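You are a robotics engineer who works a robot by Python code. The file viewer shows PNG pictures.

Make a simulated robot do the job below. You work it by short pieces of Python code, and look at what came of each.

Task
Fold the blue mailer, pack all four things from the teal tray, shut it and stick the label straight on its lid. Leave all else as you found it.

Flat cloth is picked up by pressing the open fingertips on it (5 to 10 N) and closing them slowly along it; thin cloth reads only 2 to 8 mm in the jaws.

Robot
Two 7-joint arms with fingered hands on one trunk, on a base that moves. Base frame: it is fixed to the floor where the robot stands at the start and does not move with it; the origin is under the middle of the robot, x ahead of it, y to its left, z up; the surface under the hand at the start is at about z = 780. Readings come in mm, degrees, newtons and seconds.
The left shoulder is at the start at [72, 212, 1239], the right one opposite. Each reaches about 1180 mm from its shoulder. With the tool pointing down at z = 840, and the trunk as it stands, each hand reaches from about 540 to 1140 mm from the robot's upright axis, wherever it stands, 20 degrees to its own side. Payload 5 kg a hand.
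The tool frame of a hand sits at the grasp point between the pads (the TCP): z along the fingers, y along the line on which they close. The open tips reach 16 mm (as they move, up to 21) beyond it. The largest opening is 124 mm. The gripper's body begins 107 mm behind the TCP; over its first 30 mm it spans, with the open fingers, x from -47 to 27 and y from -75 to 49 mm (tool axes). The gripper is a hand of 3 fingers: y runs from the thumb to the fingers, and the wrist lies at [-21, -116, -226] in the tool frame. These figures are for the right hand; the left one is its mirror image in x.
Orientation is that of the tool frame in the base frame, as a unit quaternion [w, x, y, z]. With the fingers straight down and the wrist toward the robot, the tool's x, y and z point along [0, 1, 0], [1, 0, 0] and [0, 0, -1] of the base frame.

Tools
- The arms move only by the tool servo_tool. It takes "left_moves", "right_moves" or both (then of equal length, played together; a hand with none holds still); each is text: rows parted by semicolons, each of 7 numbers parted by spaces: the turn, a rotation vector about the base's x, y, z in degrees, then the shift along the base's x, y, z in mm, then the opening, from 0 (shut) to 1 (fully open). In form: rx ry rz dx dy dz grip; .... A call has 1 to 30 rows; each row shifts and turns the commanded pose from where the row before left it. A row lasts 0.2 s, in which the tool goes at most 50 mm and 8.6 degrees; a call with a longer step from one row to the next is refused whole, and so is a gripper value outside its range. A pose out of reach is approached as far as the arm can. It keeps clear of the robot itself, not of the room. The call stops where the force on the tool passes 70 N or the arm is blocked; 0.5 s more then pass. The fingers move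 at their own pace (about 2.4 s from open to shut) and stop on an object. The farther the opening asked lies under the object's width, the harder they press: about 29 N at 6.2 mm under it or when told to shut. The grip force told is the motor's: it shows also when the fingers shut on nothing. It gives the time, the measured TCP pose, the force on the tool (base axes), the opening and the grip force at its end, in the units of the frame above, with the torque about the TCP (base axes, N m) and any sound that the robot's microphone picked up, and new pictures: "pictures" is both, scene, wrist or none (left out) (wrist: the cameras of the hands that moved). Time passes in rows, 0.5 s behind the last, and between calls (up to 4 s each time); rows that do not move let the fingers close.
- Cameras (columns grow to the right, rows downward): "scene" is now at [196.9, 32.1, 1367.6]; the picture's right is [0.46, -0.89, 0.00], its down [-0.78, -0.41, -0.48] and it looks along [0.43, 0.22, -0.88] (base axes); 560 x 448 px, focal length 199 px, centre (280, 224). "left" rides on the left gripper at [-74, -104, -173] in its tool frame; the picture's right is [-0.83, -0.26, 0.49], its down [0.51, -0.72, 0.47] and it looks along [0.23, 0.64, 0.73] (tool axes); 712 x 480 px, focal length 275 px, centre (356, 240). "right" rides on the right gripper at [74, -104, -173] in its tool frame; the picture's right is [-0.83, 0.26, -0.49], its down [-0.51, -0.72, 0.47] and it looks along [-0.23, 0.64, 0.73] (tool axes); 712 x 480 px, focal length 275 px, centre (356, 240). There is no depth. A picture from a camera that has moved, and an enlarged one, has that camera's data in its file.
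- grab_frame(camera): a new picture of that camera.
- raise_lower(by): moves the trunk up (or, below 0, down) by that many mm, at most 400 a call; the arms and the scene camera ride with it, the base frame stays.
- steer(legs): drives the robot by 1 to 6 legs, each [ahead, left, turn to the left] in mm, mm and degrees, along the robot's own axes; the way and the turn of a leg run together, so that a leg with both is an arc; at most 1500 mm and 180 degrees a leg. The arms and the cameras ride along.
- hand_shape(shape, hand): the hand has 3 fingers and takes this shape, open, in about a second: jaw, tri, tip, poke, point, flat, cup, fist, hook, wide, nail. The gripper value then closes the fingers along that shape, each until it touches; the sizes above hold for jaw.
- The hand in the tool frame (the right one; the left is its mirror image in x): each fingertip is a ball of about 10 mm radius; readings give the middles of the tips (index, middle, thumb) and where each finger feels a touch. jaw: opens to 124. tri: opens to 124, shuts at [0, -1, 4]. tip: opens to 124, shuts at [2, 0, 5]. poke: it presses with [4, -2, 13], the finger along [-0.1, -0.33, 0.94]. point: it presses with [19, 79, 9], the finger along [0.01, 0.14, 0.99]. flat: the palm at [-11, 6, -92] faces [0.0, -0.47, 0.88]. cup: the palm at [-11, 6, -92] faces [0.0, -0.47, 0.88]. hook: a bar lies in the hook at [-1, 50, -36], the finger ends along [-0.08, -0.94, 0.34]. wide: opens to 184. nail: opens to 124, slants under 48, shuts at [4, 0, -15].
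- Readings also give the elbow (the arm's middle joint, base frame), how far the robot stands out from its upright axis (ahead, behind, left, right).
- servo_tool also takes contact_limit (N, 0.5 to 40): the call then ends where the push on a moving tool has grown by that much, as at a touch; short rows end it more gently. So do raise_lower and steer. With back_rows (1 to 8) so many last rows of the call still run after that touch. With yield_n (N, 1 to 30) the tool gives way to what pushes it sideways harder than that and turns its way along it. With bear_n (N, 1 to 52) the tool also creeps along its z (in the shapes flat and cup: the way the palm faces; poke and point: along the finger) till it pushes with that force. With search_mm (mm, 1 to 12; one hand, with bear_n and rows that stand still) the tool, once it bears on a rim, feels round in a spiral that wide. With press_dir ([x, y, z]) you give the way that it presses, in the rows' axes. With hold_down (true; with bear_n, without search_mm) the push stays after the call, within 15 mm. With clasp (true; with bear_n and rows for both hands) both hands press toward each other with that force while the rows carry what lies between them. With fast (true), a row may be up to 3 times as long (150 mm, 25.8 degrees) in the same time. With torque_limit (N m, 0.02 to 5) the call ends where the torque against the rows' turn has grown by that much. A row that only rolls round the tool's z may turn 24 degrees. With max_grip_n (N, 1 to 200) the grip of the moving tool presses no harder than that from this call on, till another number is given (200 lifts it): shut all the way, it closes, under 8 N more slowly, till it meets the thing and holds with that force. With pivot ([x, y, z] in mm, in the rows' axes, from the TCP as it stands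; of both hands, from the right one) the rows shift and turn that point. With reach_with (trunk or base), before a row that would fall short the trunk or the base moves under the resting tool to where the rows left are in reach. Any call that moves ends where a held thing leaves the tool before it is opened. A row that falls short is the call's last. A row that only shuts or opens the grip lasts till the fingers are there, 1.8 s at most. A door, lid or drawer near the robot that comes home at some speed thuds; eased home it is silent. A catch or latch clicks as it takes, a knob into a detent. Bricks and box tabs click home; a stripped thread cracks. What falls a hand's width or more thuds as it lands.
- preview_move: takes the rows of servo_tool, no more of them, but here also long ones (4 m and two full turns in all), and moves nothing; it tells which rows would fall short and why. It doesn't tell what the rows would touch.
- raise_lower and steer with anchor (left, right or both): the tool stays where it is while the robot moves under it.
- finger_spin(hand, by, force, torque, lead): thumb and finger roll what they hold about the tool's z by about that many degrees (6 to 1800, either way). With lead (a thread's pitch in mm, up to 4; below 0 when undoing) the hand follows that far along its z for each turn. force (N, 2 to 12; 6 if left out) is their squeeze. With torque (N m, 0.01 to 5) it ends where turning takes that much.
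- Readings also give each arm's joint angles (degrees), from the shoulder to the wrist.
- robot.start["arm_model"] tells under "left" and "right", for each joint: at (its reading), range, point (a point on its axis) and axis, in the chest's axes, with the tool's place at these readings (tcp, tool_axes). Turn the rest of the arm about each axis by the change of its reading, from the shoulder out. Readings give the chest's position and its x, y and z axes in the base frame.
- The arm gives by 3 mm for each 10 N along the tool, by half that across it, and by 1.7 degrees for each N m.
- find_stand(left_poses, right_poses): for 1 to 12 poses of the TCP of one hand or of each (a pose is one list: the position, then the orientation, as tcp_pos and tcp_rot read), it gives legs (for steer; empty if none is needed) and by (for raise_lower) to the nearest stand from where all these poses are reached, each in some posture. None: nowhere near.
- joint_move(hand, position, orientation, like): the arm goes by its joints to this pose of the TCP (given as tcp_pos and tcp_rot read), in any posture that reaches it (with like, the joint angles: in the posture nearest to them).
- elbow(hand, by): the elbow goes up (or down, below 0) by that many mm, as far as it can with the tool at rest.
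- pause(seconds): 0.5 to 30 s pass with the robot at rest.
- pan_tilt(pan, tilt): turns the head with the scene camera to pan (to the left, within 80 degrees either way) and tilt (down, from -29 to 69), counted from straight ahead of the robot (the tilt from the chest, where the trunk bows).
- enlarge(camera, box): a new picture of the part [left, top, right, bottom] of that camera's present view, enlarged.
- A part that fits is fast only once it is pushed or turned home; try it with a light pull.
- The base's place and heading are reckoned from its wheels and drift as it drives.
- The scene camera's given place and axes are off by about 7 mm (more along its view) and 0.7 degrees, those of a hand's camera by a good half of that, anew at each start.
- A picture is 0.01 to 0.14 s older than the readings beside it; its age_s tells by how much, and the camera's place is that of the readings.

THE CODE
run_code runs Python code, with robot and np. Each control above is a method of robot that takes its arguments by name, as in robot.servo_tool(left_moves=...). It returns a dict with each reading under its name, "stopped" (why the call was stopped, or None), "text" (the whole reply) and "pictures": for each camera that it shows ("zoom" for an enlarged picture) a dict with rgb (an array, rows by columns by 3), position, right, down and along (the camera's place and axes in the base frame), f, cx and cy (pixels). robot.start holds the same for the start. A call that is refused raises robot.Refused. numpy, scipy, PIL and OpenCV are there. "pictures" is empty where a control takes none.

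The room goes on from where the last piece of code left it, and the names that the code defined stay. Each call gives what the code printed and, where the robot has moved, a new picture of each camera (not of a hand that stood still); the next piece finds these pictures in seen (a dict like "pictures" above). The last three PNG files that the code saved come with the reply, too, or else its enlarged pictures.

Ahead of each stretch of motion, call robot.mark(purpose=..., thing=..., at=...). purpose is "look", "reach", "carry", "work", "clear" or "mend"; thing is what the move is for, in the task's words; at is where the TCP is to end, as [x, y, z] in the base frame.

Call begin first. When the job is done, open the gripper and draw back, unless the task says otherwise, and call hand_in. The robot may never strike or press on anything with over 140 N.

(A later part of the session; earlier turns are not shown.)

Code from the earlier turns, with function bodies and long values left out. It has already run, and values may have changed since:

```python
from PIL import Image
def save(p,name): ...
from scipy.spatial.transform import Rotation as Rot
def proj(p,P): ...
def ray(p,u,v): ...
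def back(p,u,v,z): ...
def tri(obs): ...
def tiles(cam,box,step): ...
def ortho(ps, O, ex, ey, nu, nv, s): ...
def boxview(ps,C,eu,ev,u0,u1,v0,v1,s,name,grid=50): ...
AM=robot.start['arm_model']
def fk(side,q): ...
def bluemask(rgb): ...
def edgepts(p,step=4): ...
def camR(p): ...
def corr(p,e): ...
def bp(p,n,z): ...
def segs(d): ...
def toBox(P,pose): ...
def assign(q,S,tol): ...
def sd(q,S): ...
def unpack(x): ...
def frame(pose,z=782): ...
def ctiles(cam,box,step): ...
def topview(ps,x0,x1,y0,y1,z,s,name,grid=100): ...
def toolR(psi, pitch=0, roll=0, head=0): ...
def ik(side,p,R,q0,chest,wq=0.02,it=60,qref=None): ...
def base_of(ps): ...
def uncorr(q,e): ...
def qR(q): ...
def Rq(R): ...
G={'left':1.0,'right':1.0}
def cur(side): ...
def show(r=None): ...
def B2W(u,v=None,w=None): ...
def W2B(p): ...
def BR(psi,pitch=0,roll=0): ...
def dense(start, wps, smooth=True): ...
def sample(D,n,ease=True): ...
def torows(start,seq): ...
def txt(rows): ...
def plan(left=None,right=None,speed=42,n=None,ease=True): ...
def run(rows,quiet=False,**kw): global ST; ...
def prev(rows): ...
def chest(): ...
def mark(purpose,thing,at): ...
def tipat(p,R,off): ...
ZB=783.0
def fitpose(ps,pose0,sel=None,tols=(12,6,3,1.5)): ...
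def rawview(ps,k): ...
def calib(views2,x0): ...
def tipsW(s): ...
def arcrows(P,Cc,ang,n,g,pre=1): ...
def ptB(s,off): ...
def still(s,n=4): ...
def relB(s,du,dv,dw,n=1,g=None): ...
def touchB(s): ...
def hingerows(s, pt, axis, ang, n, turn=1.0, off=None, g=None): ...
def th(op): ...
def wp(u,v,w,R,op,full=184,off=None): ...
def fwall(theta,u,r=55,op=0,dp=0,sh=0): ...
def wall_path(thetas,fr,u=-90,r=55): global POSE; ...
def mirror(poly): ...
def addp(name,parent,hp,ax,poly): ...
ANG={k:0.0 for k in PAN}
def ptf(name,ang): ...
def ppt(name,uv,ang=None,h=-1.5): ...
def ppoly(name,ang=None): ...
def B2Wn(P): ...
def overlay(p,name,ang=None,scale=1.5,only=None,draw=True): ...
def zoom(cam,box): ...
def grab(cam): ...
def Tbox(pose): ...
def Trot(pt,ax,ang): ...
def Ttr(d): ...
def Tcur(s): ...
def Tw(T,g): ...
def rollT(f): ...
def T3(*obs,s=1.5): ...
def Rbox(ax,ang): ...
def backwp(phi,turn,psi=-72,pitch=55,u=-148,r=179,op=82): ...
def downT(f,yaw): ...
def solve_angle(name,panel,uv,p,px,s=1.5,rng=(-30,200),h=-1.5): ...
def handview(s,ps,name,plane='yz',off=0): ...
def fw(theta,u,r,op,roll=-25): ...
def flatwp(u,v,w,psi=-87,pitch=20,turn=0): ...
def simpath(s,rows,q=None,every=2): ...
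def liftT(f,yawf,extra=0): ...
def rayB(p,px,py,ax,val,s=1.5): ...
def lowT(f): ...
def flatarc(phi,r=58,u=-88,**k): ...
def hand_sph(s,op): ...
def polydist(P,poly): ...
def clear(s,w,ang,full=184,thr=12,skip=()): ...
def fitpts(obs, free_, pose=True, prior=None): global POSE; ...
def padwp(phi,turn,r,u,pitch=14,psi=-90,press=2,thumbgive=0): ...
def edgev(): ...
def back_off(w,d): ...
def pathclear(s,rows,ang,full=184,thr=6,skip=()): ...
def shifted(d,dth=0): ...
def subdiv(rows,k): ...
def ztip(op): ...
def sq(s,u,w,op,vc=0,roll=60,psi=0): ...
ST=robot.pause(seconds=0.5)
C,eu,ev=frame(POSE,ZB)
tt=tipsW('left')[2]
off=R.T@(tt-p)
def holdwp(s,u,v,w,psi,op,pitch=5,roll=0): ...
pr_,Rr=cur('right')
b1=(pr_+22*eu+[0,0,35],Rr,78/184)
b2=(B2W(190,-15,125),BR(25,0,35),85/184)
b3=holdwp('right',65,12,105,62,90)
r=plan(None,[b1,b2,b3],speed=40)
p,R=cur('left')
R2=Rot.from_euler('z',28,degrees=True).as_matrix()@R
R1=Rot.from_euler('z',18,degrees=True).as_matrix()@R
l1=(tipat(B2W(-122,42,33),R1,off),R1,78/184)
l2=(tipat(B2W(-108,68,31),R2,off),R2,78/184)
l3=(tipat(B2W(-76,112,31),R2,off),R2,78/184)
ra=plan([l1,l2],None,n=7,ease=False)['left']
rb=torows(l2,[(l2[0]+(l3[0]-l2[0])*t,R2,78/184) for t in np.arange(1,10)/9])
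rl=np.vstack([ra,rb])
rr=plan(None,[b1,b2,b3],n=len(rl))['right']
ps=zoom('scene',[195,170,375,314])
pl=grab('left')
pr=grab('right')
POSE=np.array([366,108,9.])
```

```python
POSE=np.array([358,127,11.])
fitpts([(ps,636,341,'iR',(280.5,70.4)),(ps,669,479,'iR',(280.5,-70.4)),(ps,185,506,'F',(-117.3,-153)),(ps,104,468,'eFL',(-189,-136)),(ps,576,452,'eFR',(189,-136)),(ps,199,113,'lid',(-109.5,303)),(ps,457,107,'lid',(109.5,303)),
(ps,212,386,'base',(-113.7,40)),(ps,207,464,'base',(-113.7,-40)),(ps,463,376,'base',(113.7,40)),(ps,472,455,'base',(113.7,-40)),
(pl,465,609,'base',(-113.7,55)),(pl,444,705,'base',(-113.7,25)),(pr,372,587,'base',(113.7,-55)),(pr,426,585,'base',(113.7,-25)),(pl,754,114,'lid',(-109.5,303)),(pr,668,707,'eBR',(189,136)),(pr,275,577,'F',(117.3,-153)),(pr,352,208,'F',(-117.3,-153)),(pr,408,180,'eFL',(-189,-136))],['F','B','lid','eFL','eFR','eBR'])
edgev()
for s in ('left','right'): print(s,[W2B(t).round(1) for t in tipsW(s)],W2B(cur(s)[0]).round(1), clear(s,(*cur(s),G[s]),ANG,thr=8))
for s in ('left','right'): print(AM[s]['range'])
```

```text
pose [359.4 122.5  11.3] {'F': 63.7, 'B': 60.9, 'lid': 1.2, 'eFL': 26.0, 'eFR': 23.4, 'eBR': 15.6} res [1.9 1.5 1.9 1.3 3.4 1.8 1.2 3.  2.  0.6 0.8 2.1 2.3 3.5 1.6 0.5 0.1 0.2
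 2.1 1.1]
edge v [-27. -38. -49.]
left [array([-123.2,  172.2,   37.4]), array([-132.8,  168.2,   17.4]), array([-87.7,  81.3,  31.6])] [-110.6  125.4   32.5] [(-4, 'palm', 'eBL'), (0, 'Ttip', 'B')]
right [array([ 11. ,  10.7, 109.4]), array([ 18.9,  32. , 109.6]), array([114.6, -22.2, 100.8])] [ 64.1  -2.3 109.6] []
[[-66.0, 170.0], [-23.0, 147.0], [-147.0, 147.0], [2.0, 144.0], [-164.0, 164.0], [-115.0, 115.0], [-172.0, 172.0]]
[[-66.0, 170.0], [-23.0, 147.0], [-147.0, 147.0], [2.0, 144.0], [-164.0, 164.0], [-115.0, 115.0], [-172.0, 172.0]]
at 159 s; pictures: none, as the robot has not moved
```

```python
h=holdwp('right',38,8,19,60,90)
print(clear('right',h,ANG,thr=12,skip=('base',)))
r=plan(None,[h],speed=25); prev(r)
mark('reach','base of the blue mailer',h[0])
run(r,quiet=True)
mark('work','base of the blue mailer',h[0]-[0,0,12])
run(still('right',8),bear_n=18,hold_down=True,press_dir=[0,0,-1]); touchB('right')
print([W2B(t).round(1) for t in tipsW('right')])
```

```text
[]
5 rows: every row is in reach
right fingertips at the last pose, as now bent (base frame): [[383.0, 140.0, 807.0], [405.0, 134.0, 807.0], [356.0, 34.0, 798.0]]
t 162.7 stopped: None
  left [459.  255.3 816.3] box [-110.7  123.7   33.3] F [0.2, 0.7, -0.2] T [0.0, -0.03, 0.02] open 77.0 0.1 q [11, 16, -6, 100, 41, -31, 46] elb [-200, 342, 892]
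  right [375.2  85.3 800.6] box [39.6  8.2 17.6] F [1.6, 2.1, 16.9] T [-0.98, 0.37, 0.03] open 89.8 0.1 q [111, 22, -147, 106, -18, -14, 115] elb [333, -302, 1378]
   | left_mean force: [0.0, -0.19, -0.1]
   | left_fingertips: [[-8.4, 47.7, 5.1], [14.1, 48.2, 5.1], [0.1, -49.6, 2.3]]
   | right_mean force: [0.72, 1.61, 14.72]
   | right_still pressing with: 18
   | right_fingertips: [[7.9, 53.9, 4.9], [-14.8, 54.6, 4.7], [-0.3, -55.7, 4.6]]
   | right_touch: [-, -, [4.7, -63.1, 15.2]]
   | right joints allow a turn about the tool's z of: [160.0, -300.0]
right touch [None, None, [4.7, -63.1, 15.2]]
   -> [ 91.4 -26.5  -1. ]
[array([-11.4,  28. ,  15.7]), array([-0.8, 48.1, 15.9]), array([ 87.9, -18.8,  10. ])]
at 163 s; pictures: scene, right
```

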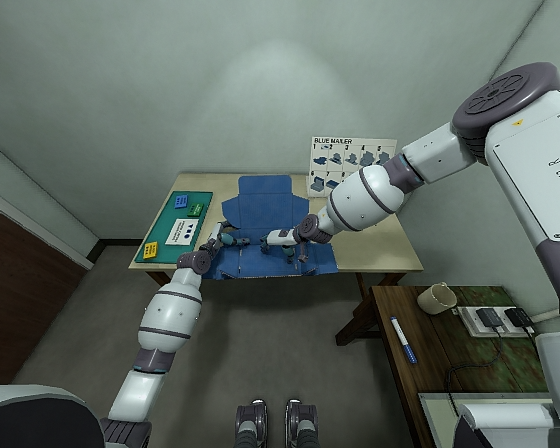

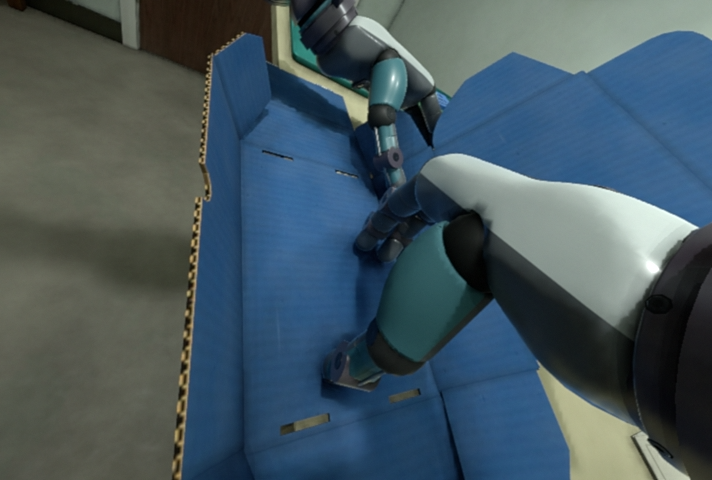

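```python
p,R=cur('right'); ax=R[:,0]
r=np.array([[*(ax*2.5),0,0,-1.5,G['right']]]*2+[[0,0,0,0,0,0,G['right']]]*5)
run({'right':r},bear_n=20,hold_down=True,press_dir=[0,0,-1]); touchB('right')
print([W2B(t).round(1) for t in tipsW('right')])
ANG['eBL']=21
c1=(tipat(B2W(-150,42,36),Rot.from_euler('z',-10,degrees=True).as_matrix()@cur('left')[1],[0,-58,4]),Rot.from_euler('z',-10,degrees=True).as_matrix()@cur('left')[1],100/184)
c2=sq('left',212,34,150,vc=28,roll=63,psi=-6); c3=sq('left',208,32,166,vc=6,roll=63); c4=sq('left',170,31,166,vc=6,roll=63)
rl=plan([c1,c2,c3,c4],None,speed=24); pathclear('left',rl['left'],ANG,thr=6); prev(rl); print(rl['left'][:,6]*184)
```

```text
t 164.6 stopped: None
  left [458.3 254.2 816.4] box [-109.8  122.8   33.4] F [-0.1, -1.2, -0.2] T [-0.01, -0.02, -0.01] open 77.0 0.1 q [11, 16, -6, 100, 41, -31, 46] elb [-200, 342, 892]
  right [374.7  88.4 797.2] box [36.4  8.3 14.2] F [0.8, -1.7, 21.2] T [0.18, -0.2, -0.11] open 93.0 10.6 q [111, 20, -148, 105, -9, -13, 108] elb [338, -281, 1390]
   | left_mean force: [0.14, -0.16, -0.15]
   | left_fingertips: [[-8.4, 47.7, 5.1], [14.1, 48.2, 5.1], [0.1, -49.6, 2.3]]
   | right_mean force: [0.59, -0.22, 19.07]
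   | right_still pressing with: 20
   | right_fingertips: [[9.2, 55.9, 4.8], [-15.8, 54.0, 4.3], [0.1, -57.1, 4.9]]
   | right_touch: [-, [-10.7, 54.3, 16.5], [5.0, -64.2, 14.5]]
   | right joints allow a turn about the tool's z of: [150.0, -360.0]
right touch [None, [-10.7, 54.3, 16.5], [5.0, -64.2, 14.5]]
   -> [-5.5 44.7 -1.8]
   -> [ 89.6 -27.7  -0.9]
[array([-16.7,  28.1,   9.9]), array([-2.6, 48.8, 10.5]), array([ 85.9, -20. ,   8.8])]
  row 12 [(5, 'Tip', 'eFL'), (6, 'Idip', 'eBL')]
13 rows: every row is in reach
left fingertips at the last pose, as now bent (base frame): [[384.0, 281.0, 814.0], [382.0, 292.0, 792.0], [287.0, 267.0, 807.0]]
[ 82.8125      91.0625      98.96875    107.77777778 116.66666667
 125.18518519 134.07407407 142.96296296 151.48837209 160.41860465
 166.         166.         166.        ]
at 165 s; pictures: scene, right
```

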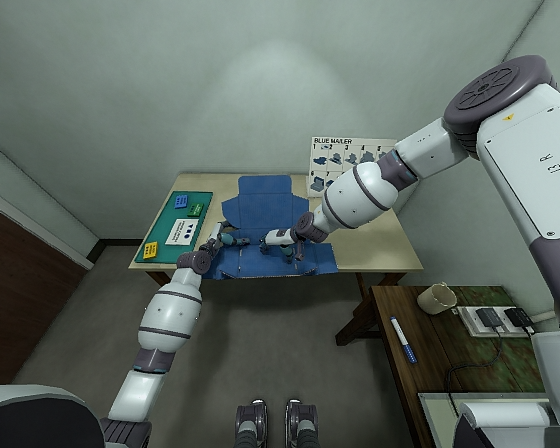

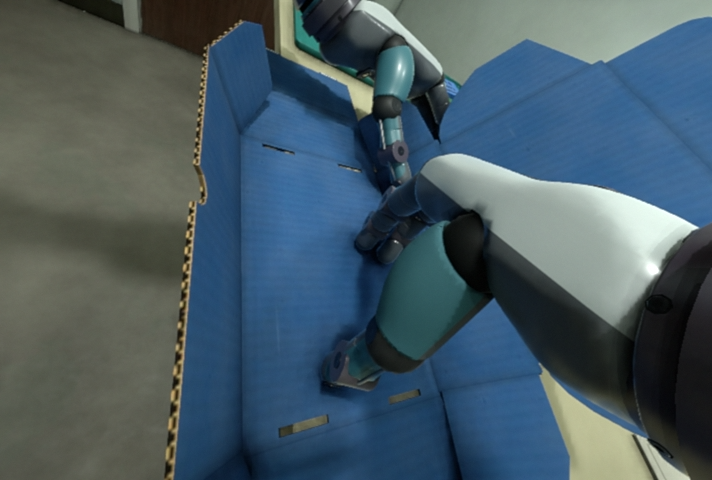

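```python
rl=plan([c1,c2,c3],None,speed=22); rl['left'][:,6]=166/184
mark('reach','left ears of the blue mailer',c4[0])
run(rl,quiet=True); print(ST['left_opening'],ST['stopped'])
if ST['left_opening']>160 and not ST['stopped']:
    run(plan([c4],None,speed=14),quiet=True)
show(); print([W2B(t).round(1) for t in tipsW('left')])
ps=zoom('scene',[195,170,375,314]); overlay(ps,'a.png',ANG)
```

```text
165.3 None
t 169.5 stopped: None
  left [331.9 278.7 809.8] box [-158.6    3.6   26.8] F [0.2, -0.5, -0.1] T [-0.02, -0.02, 0.0] open 165.4 0.1 q [6, 39, -13, 100, 97, -33, 5] elb [-254, 508, 977]
  right [374.3  88.8 797. ] box [36.  8. 14.] F [0.7, 0.4, 20.8] T [-0.15, 0.11, 0.0] open 87.4 0.7 q [111, 21, -147, 105, -4, -13, 103] elb [338, -286, 1382]
   | left_fingertips: [[-8.9, 92.0, -9.7], [16.0, 91.9, -9.3], [0.0, -94.0, -10.1]]
   | right_still pressing with: 20
   | right_fingertips: [[7.8, 54.5, 5.2], [-14.4, 52.9, 4.2], [0.9, -52.4, 3.6]]
   | right_touch: [[13.1, 57.9, 14.6], [-12.2, 52.5, 15.4], [5.4, -59.4, 14.9]]
   | left joints allow a turn about the tool's z of: [170.0, -160.0]
[array([-162.7,   95.7,   39. ]), array([-173.8,   95.6,   16.6]), array([-167.9,  -90.3,   31.6])]
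at 169 s; pictures: scene, right, left, a.png
```

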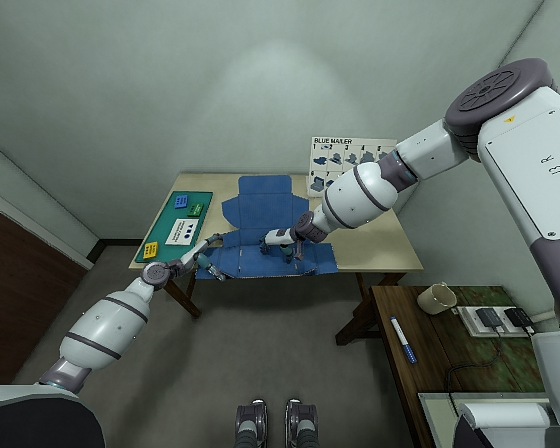

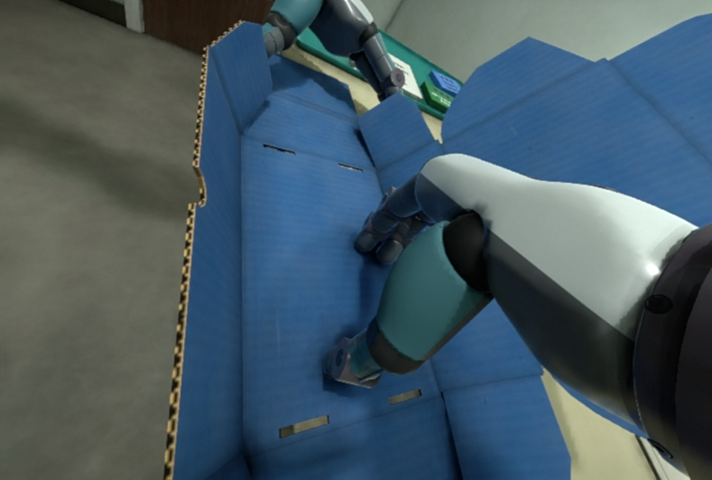

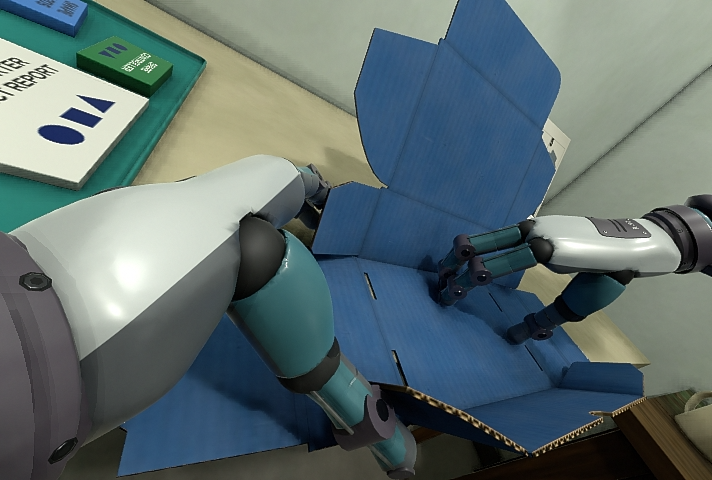

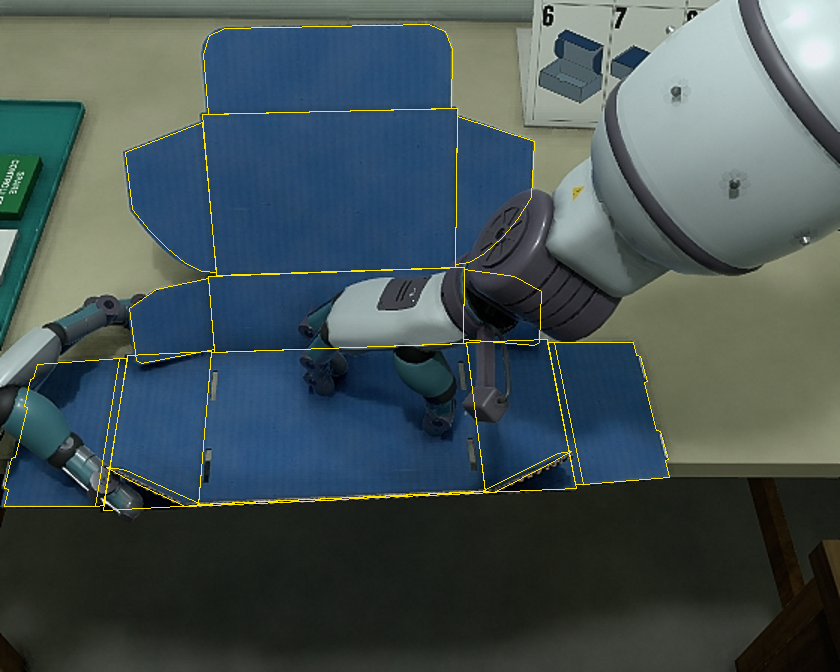

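```python
a=np.vstack([relB('left',0,0,6,4),relB('left',6,-1,6,7)]); a[:,6]=np.r_[np.linspace(140,80,5),[80]*6]/184
mark('work','left ears of the blue mailer',sq('left',98,38,80)[0])
run({'left':a},quiet=True); print(ST['left_opening'],ST['stopped'],ST['left_touch'] if 'left_touch' in ST else None)
G['left']=80/184
show(); print([W2B(t).round(1) for t in tipsW('left')])
ps=zoom('scene',[195,170,375,314]); overlay(ps,'a.png',ANG,draw=False)
```

```text
69.9 None [[-12.0, 47.7, 13.6], None, [-4.6, -45.7, 15.4]]
t 172.1 stopped: None
  left [332.9 273.6 821.5] box [-153.4    3.6   38.5] F [1.1, 2.7, -1.0] T [0.0, 0.02, 0.04] open 69.9 4.5 q [6, 40, -14, 102, 95, -32, 8] elb [-253, 510, 976]
  right [374.3  88.8 797. ] box [36.  8. 14.] F [1.1, 0.8, 20.4] T [-0.14, 0.13, 0.02] open 87.4 0.8 q [111, 21, -147, 105, -4, -13, 103] elb [338, -286, 1382]
   | left_fingertips: [[-8.5, 50.5, 6.2], [16.2, 40.7, 5.3], [0.3, -43.0, 4.2]]
   | left_touch: [[-12.0, 47.7, 13.6], -, [-4.6, -45.7, 15.4]]
   | right_still pressing with: 20
   | right_fingertips: [[7.8, 54.5, 5.2], [-14.4, 52.9, 4.2], [0.9, -52.4, 3.6]]
   | right_touch: [[13.5, 58.2, 14.9], [-11.9, 52.0, 15.1], [4.6, -60.5, 15.5]]
   | left joints allow a turn about the tool's z of: [170.0, 0.0]
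[array([-143.9,   54.1,   43.1]), array([-156. ,   44.3,   21.5]), array([-149.8,  -39.4,   36.5])]
at 172 s; pictures: scene, left, a.png
```

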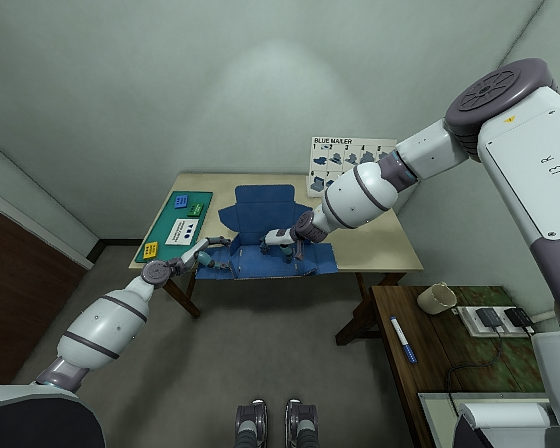

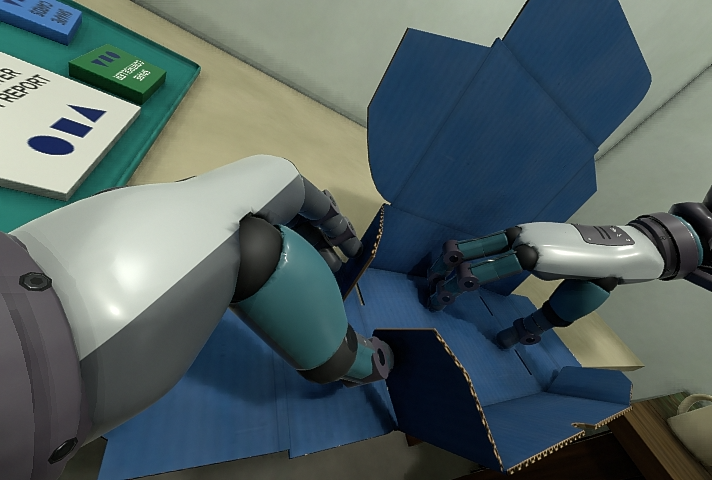

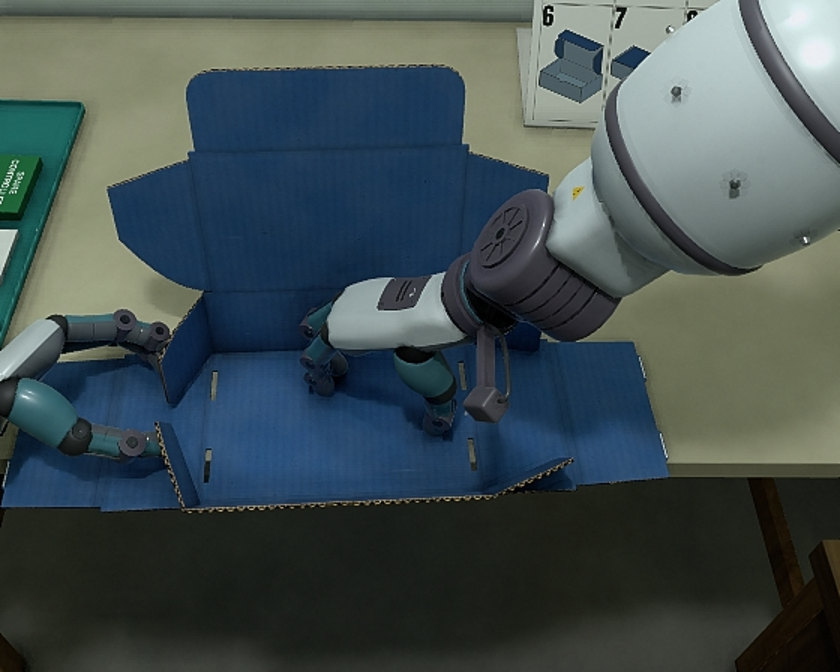

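```python
pl=grab('left'); pr=grab('right'); ps=zoom('scene',[195,170,375,314])
ANG.update(F=55,B=78,eFL=72,eBL=60)
fitpts([(pl,375*1.5,331*1.5,'eFL',(-189,-81)),(pl,435*1.5,329*1.5,'eFL',(-189,-136)),(pl,507*1.5,472*1.5,'F',(-117.3,-153)),(ps,184,510,'F',(-117.3,-153)),(ps,156,423,'eFL',(-189,-136)),(ps,172,405,'eBL',(-189,81)),(ps,189,153,'lid',(-109.5,303)),(ps,468,146,'lid',(109.5,303)),(ps,203,292,'B',(-117.3,153))],['F','B','lid','eFL','eBL'],pose=False)
overlay(pl,'b.png',ANG); overlay(ps,'a.png',ANG); overlay(pr,'c.png',ANG)
def onpanel(name,P,ang=None):
    R,t=ptf(name,ang or ANG); return (R.T@(np.asarray(P)-t)).round(1)
T=[W2B(t) for t in tipsW('left')]; print(onpanel('eBL',T[0]),onpanel('eBL',T[1]),onpanel('eFL',T[2]))
```

```text
pose [359.4 122.5  11.3] {'F': 61.2, 'B': 81.1, 'lid': 0.2, 'eFL': 69.1, 'eBL': 64.3} res [1.7 0.7 1.9 1.4 0.9 1.  1.2 1.  1.6]
[-154.8  116.9  -13. ] [-165.8   94.1  -21.1] [-176.2  -91.8  -13.8]
at 173 s; pictures: b.png, a.png, c.png
```

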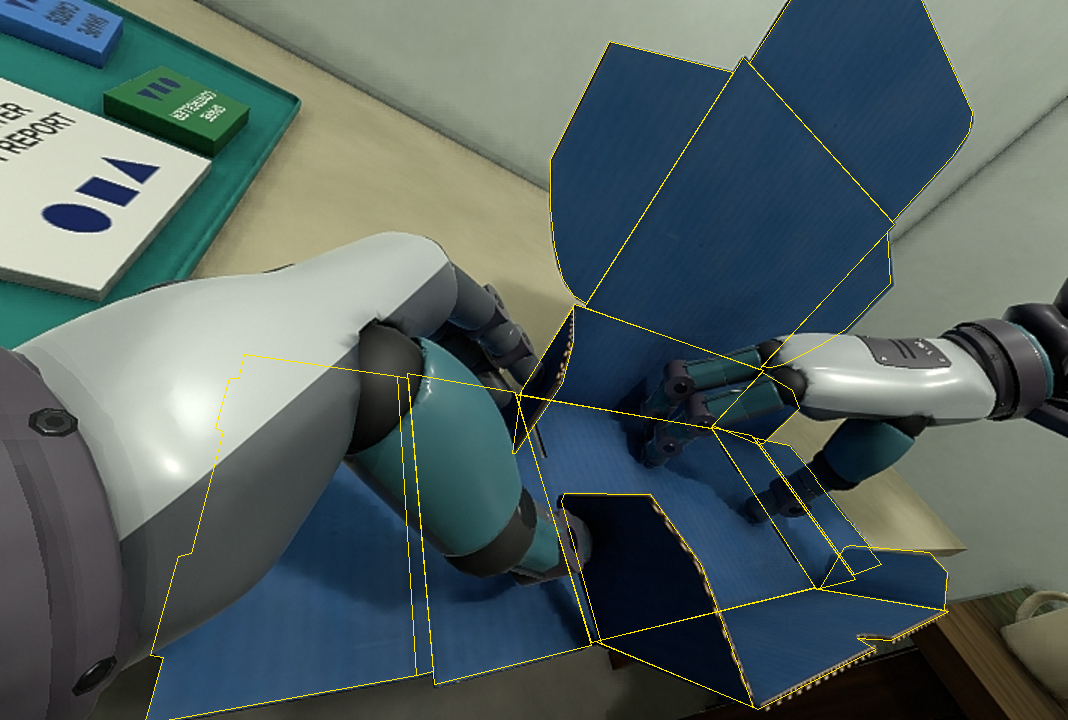

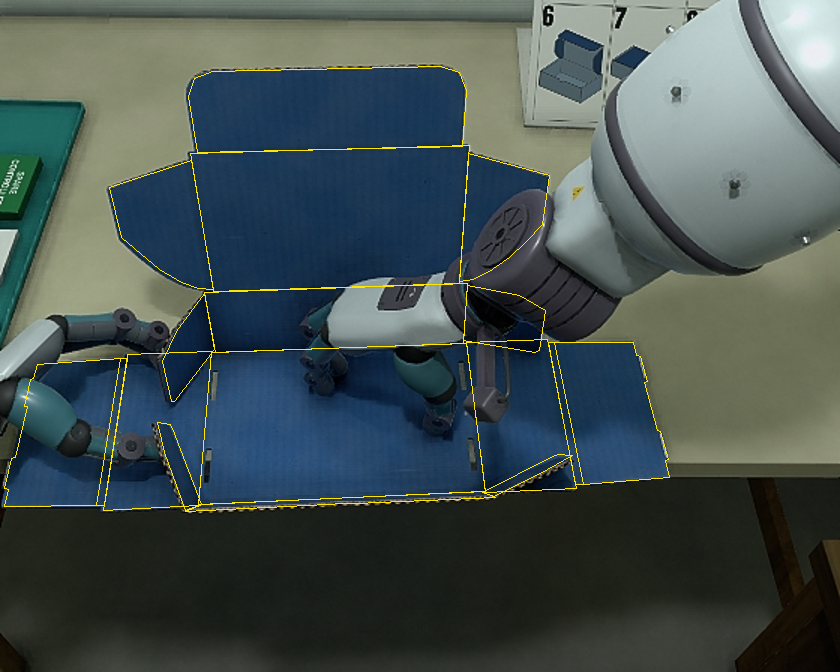

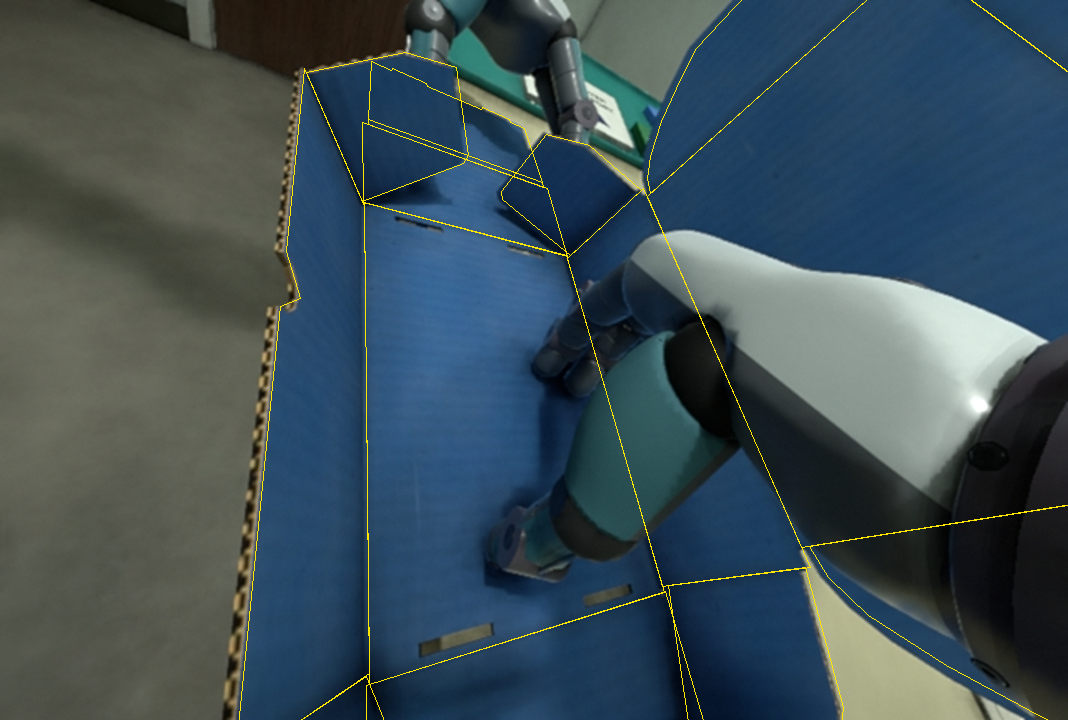

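```python
a=np.vstack([relB('left',16,-9,7,3),relB('left',36,-1,0,6)])
run({'left':a},contact_limit=9); touchB('left'); print([W2B(t).round(1) for t in tipsW('left')])
pl=grab('left'); pr=grab('right'); ps=zoom('scene',[195,170,375,314])
overlay(ps,'a.png',ANG,only=['base','iR','iL']); overlay(pr,'c.png',ANG,draw=False)
```

```text
t 175.2 stopped: None
  left [333.5 222.1 826.9] box [-102.7   -5.9   43.9] F [-0.3, 1.8, 1.3] T [0.03, -0.01, 0.01] open 78.3 0.0 q [7, 39, -18, 106, 85, -28, 17] elb [-249, 503, 973]
  right [374.3  88.8 797. ] box [36.  8. 14.] F [1.1, 1.8, 19.9] T [-0.16, 0.13, 0.02] open 87.6 0.6 q [111, 21, -147, 105, -4, -13, 103] elb [338, -286, 1382]
   | left_fingertips: [[-8.5, 50.6, 4.7], [16.7, 49.4, 4.3], [0.1, -49.6, 4.0]]
   | left_touch: [[-13.2, 54.3, 14.9], -, [-4.7, -55.6, 15.6]]
   | right_still pressing with: 20
   | right_fingertips: [[7.8, 54.5, 5.2], [-14.4, 52.9, 4.2], [0.9, -52.4, 3.6]]
   | right_touch: [[13.8, 58.4, 15.1], [-11.8, 51.8, 15.2], [4.9, -60.4, 14.5]]
   | left joints allow a turn about the tool's z of: [0.0, 0.0]
left touch [[-13.2, 54.3, 14.9], None, [-4.7, -55.6, 15.6]]
   -> [-83.2  48.4  48.7]
   -> [-87.  -61.5  41.1]
[array([-94.5,  44.7,  49.2]), array([-106.3,   43.5,   27. ]), array([-99.4, -55.5,  42.1])]
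at 175 s; pictures: scene, left, a.png, c.png
```

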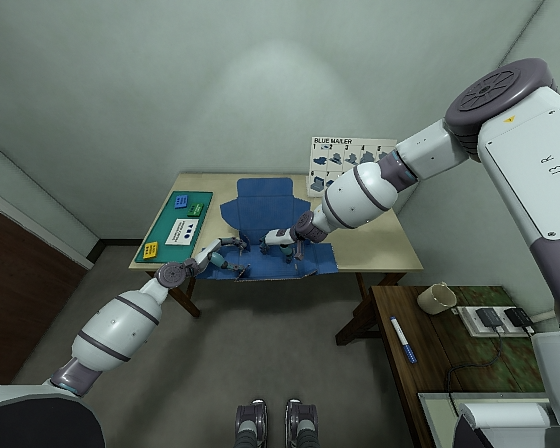

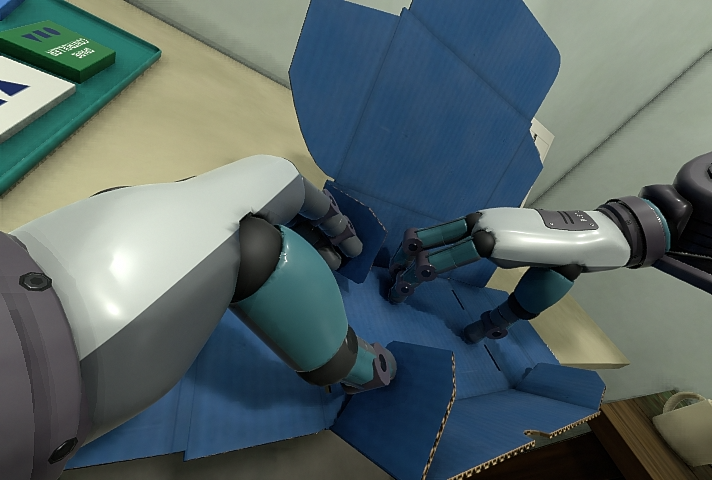

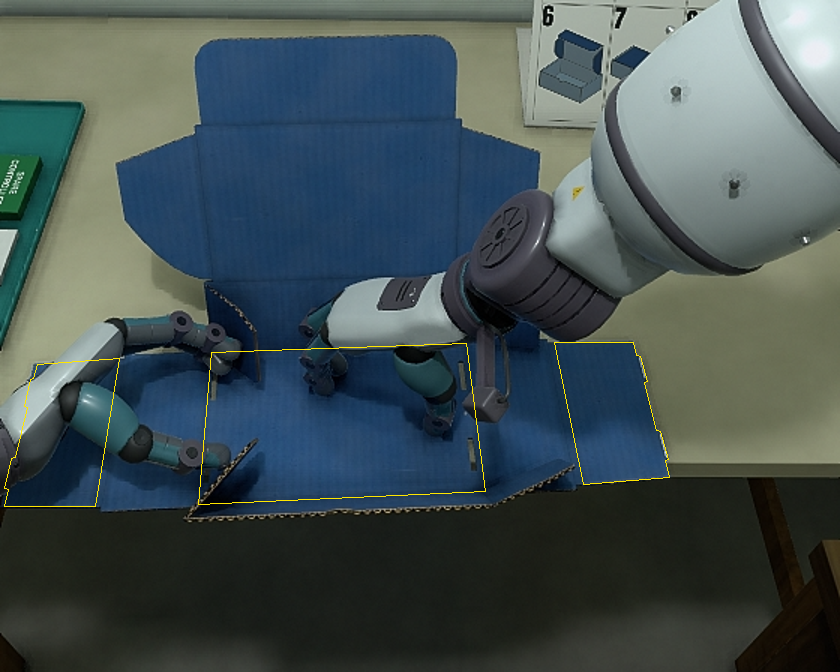

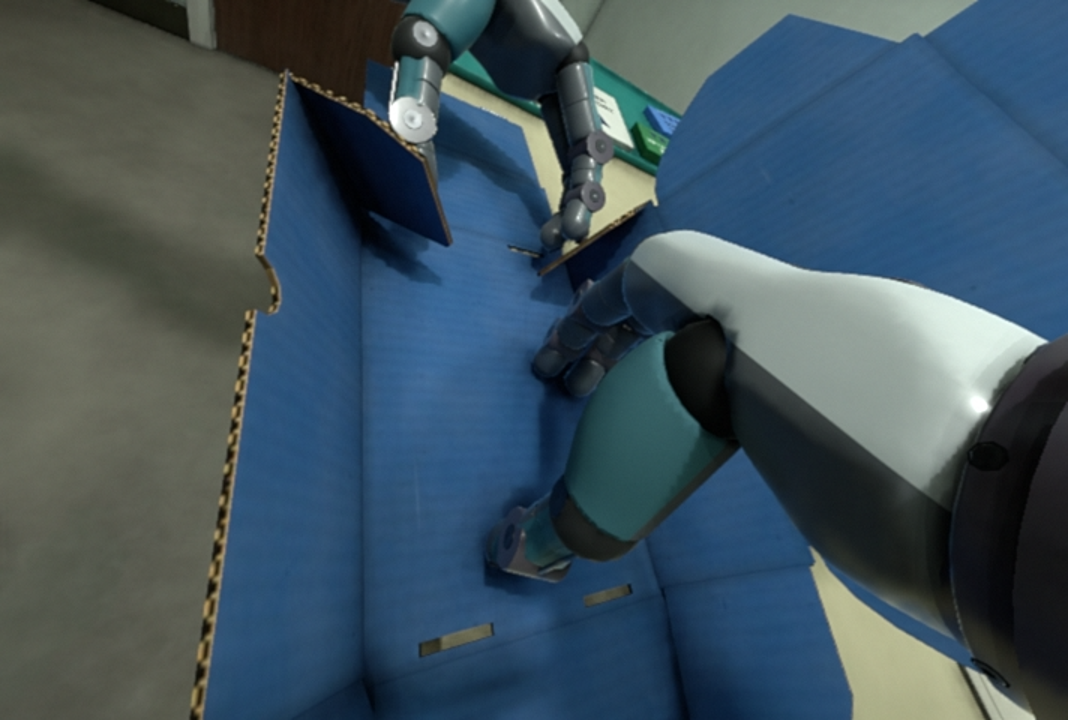

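```python
ANG.update(F=60,B=66,eFL=63,eBL=63)
def Rside(s,psi,beta,roll=63):
    m=1 if s=='right' else -1
    return Rbox((0,0,1),m*psi)@Rbox((1,0,0),beta)@BR(0,0,m*roll)
def thwp(s,u,v,w,R,op=78): return (tipat(B2W(u,v,w),R,[0,-op/2-10.5,4]),R,op/184)
def arcball(al,rho=140,off=11.5):
    a=np.radians(al); return 120.3+rho*np.cos(a)+off*np.sin(a), -1.5+rho*np.sin(a)-off*np.cos(a)
Ra=Rside('left',-24,32)
d1=thwp('left',-190,-58,42,Rside('left',-5,4)); d2=thwp('left',-250,-92,18,Rside('left',-20,24)); d3=thwp('left',-262,-92,-26,Ra); d4=thwp('left',-262,-54,-28,Ra)
def allsph(s,w): return {n:W2B(w[0]+w[1]@o).round().tolist() for n,o,r in hand_sph(s,w[2]*184)}
print(allsph('left',d4)); print(clear('left',d4,ANG,thr=14))
arc=[]
for al in (0,10,20,30,45,60,75,90):
    u,w=arcball(al); k=np.clip((al-12)/50,0,1)
    R=Rside('left',-24*(1-k),32*(1-k)); arc.append(thwp('left',-u,-54+4*k,w,R))
    print(al,clear('left',arc[-1],dict(ANG,oL=al),thr=8))
r=plan([d1,d2,d3,d4],None,speed=30); pathclear('left',r['left'],ANG,thr=6); prev(r)
r2=plan([d1,d2,d3,d4]+arc,None,speed=42); prev(r2); simpath('left',r2['left'],every=4)
E=lambda u: (W2B(np.array([243,664,780.])),W2B(np.array([413,-515,780.])))
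a_,b_=E(0); print('edge v at u=-262',np.interp(-262,[a_[0],b_[0]],[a_[1],b_[1]]))
```

```text
{'Ttip': [-262.0, -54.0, -28.0], 'Tip': [-273.0, -72.0, -25.0], 'Tmcp': [-306.0, -96.0, -7.0], 'Tbase': [-331.0, -105.0, 11.0], 'Itip': [-290.0, 21.0, 31.0], 'Idip': [-303.0, 23.0, 42.0], 'Ipip': [-329.0, 6.0, 57.0], 'Imcp': [-359.0, -44.0, 67.0], 'Mtip': [-305.0, 27.0, 12.0], 'Mdip': [-319.0, 31.0, 24.0], 'Mpip': [-345.0, 15.0, 40.0], 'Mmcp': [-377.0, -37.0, 44.0], 'palm': [-365.0, -73.0, 42.0], 'palm2': [-373.0, -132.0, 22.0], 'cuff': [-389.0, -164.0, 11.0], 'wrist': [-417.0, -234.0, 9.0], 'brk': [-346.0, -193.0, 53.0], 'cam': [-325.0, -218.0, 67.0]}
[(10, 'Tip', 'iL')]
0 [(-5, 'Tip', 'iL'), (0, 'Ttip', 'iL')]
10 [(-3, 'Tip', 'iL'), (1, 'Ttip', 'iL')]
20 [(-2, 'Tip', 'iL'), (0, 'Ttip', 'iL')]
30 [(0, 'Tip', 'iL'), (1, 'Ttip', 'iL'), (7, 'Mtip', 'iL')]
45 [(-9, 'Itip', 'iL'), (1, 'Ttip', 'iL'), (4, 'Idip', 'iL'), (4, 'Tip', 'iL')]
60 [(-7, 'Itip', 'iL'), (-2, 'Idip', 'iL'), (1, 'Ttip', 'iL')]
75 [(-6, 'Itip', 'iL'), (1, 'Ttip', 'iL'), (2, 'Idip', 'iL')]
90 [(-4, 'Itip', 'iL'), (0, 'Ttip', 'iL'), (5, 'Idip', 'iL'), (7, 'Mtip', 'iL')]
  row 0 [(-11, 'Mdip', 'eBL'), (-11, 'Tip', 'eFL'), (-2, 'Ipip', 'eBL'), (1, 'Idip', 'eBL')]
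  row 1 [(-8, 'Itip', 'eBL'), (-6, 'Ttip', 'eFL'), (-1, 'Idip', 'eBL'), (1, 'Mtip', 'eBL')]
13 rows: every row is in reach
left fingertips at the last pose, as now bent (base frame): [[323.0, 410.0, 814.0], [325.0, 425.0, 796.0], [254.0, 367.0, 756.0]]
17 rows: every row is in reach
left fingertips at the last pose, as now bent (base frame): [[382.0, 256.0, 929.0], [379.0, 266.0, 908.0], [284.0, 240.0, 923.0]]
0 [5, 40, -15, 106, 89, -28, 13] 0.0 elb [-262, 508, 979] wr [168, 427, 910]
4 [-11, 27, 7, 107, 108, -27, -25] 0.1 elb [-370, 413, 952] wr [60, 484, 872]
8 [-7, 11, 19, 101, 116, -35, -52] 0.0 elb [-343, 293, 903] wr [49, 483, 823]
12 [-5, 43, -1, 109, 105, -25, -4] 0.1 elb [-319, 527, 1010] wr [119, 510, 947]
16 [11, 55, -22, 115, 85, -22, 32] 0.0 elb [-233, 595, 1063] wr [178, 439, 1007]
edge v at u=-262 -23.7998417847651
at 175 s; pictures: scene
```

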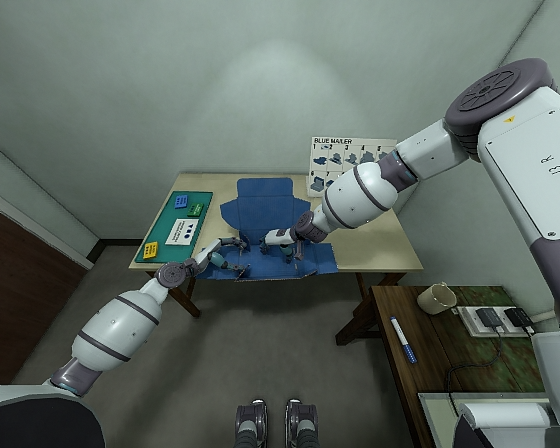

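```python
pz=zoom('scene',[125,185,225,275]); Image.fromarray(pz['rgb']).resize((840,int(840*pz['rgb'].shape[0]/pz['rgb'].shape[1]))).save('a.png'); print(pz['rgb'].shape)
Ra=Rside('left',-24,44)
d1=thwp('left',-190,-58,42,Rside('left',-4,4)); d2=thwp('left',-250,-94,18,Rside('left',-18,32)); d3=thwp('left',-262,-94,-25,Ra); d4=thwp('left',-262,-54,-26,Ra)
print(allsph('left',d4)); print(clear('left',d4,ANG,thr=14),clear('left',d3,ANG,thr=14))
arc=[]
for al in (0,10,20,30,45,60,75,90):
    u,w=arcball(al,142); k=np.clip((al-5)/40,0,1); k2=np.clip((al-20)/60,0,1)
    R=Rside('left',-24,44-36*k); arc.append(thwp('left',-u,-54+14*k2,w,R)); A=dict(ANG,oL=al)
    print(al,clear('left',arc[-1],A,thr=8),onpanel('iL',W2B(arc[-1][0]+R@[-9,49,5]),A))
```

```text
(448, 560, 3)
{'Ttip': [-262.0, -54.0, -26.0], 'Tip': [-273.0, -72.0, -25.0], 'Tmcp': [-304.0, -100.0, -10.0], 'Tbase': [-328.0, -112.0, 8.0], 'Itip': [-284.0, 8.0, 48.0], 'Idip': [-297.0, 8.0, 61.0], 'Ipip': [-321.0, -12.0, 74.0], 'Imcp': [-350.0, -63.0, 77.0], 'Mtip': [-301.0, 17.0, 32.0], 'Mdip': [-314.0, 19.0, 46.0], 'Mpip': [-339.0, 0.0, 61.0], 'Mmcp': [-370.0, -52.0, 58.0], 'palm': [-359.0, -87.0, 47.0], 'palm2': [-369.0, -141.0, 18.0], 'cuff': [-387.0, -170.0, 2.0], 'wrist': [-414.0, -239.0, -11.0], 'brk': [-340.0, -206.0, 34.0], 'cam': [-318.0, -233.0, 41.0]}
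[(10, 'Tip', 'iL'), (14, 'Ttip', 'iL')] []
0 [(-3, 'Tip', 'iL'), (0, 'Ttip', 'iL')] [-284.4    8.    60.9]
10 [(-2, 'Tip', 'iL'), (0, 'Ttip', 'iL')] [-298.2   13.1   50.2]
20 [(-1, 'Tip', 'iL'), (0, 'Ttip', 'iL')] [-308.3   22.    30.4]
30 [(-1, 'Tip', 'iL'), (1, 'Ttip', 'iL')] [-311.2   31.5    8.6]
45 [(0, 'Ttip', 'iL'), (1, 'Tip', 'iL')] [-301.8   42.   -22.5]
60 [(0, 'Ttip', 'iL'), (5, 'Tip', 'iL')] [-298.    45.5  -32.5]
75 [(1, 'Ttip', 'iL'), (8, 'Tip', 'iL')] [-291.8   49.   -41. ]
90 [(0, 'Ttip', 'iL')] [-283.5   50.2  -47.7]
at 175 s; pictures: a.png
```

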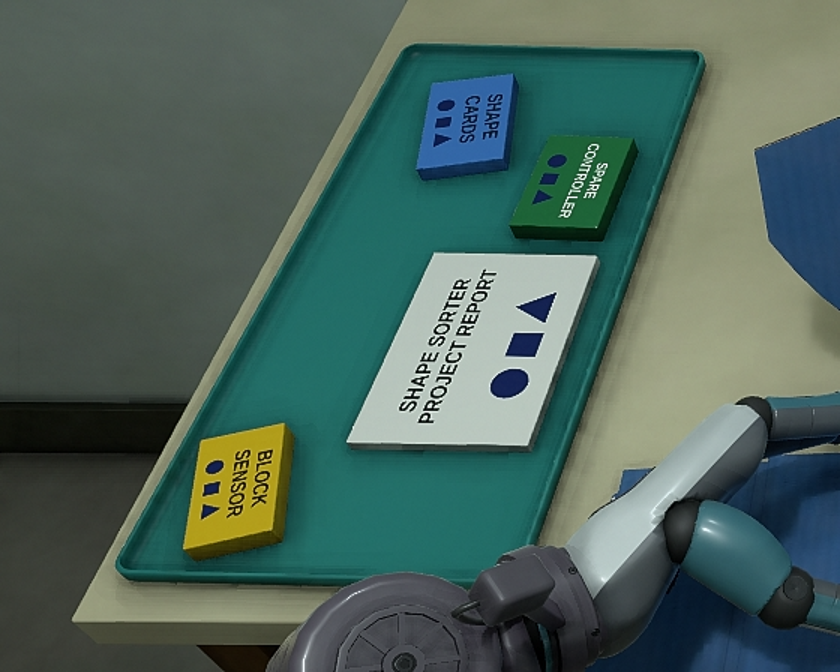

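```python
r=plan([d1,d2,d3,d4],None,speed=32); prev(r)
mark('reach','left side wall of the blue mailer',d4[0])
run(r); print([W2B(t).round(1) for t in tipsW('left')])
pl=grab('left'); pr=grab('right'); ps=zoom('scene',[175,170,355,314])
overlay(ps,'a.png',ANG); overlay(pl,'b.png',ANG); overlay(pr,'c.png',ANG)
```

```text
14 rows: every row is in reach
left fingertips at the last pose, as now bent (base frame): [[312.0, 402.0, 832.0], [317.0, 419.0, 816.0], [255.0, 367.0, 758.0]]
t 178.5 stopped: None
  left [282.4 390.5 793.8] box [-277.9  -23.    10.8] F [0.0, 0.6, 0.2] T [0.01, 0.0, -0.02] open 78.0 0.0 q [-5, 7, 20, 94, 129, -44, -76] elb [-323, 270, 893]
  right [374.3  88.8 797. ] box [36.  8. 14.] F [1.7, 1.0, 20.9] T [-0.16, 0.12, -0.01] open 87.6 0.6 q [111, 21, -147, 105, -4, -13, 103] elb [338, -288, 1385]
   | left_fingertips: [[-8.5, 49.0, 4.9], [15.9, 47.9, 5.1], [0.1, -49.6, 4.0]]
   | right_still pressing with: 20
   | right_fingertips: [[7.8, 54.5, 5.2], [-14.4, 52.9, 4.2], [0.9, -52.4, 3.6]]
   | right_touch: [[14.2, 58.9, 14.9], [-11.8, 51.8, 14.8], [5.2, -59.4, 15.3]]
   | left joints allow a turn about the tool's z of: [130.0, -80.0]
[array([-283.4,    9.2,   48.6]), array([-299.1,   17.9,   32.1]), array([-260.6,  -53. ,  -24.9])]
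at 178 s; pictures: scene, left, a.png, b.png, c.png
```

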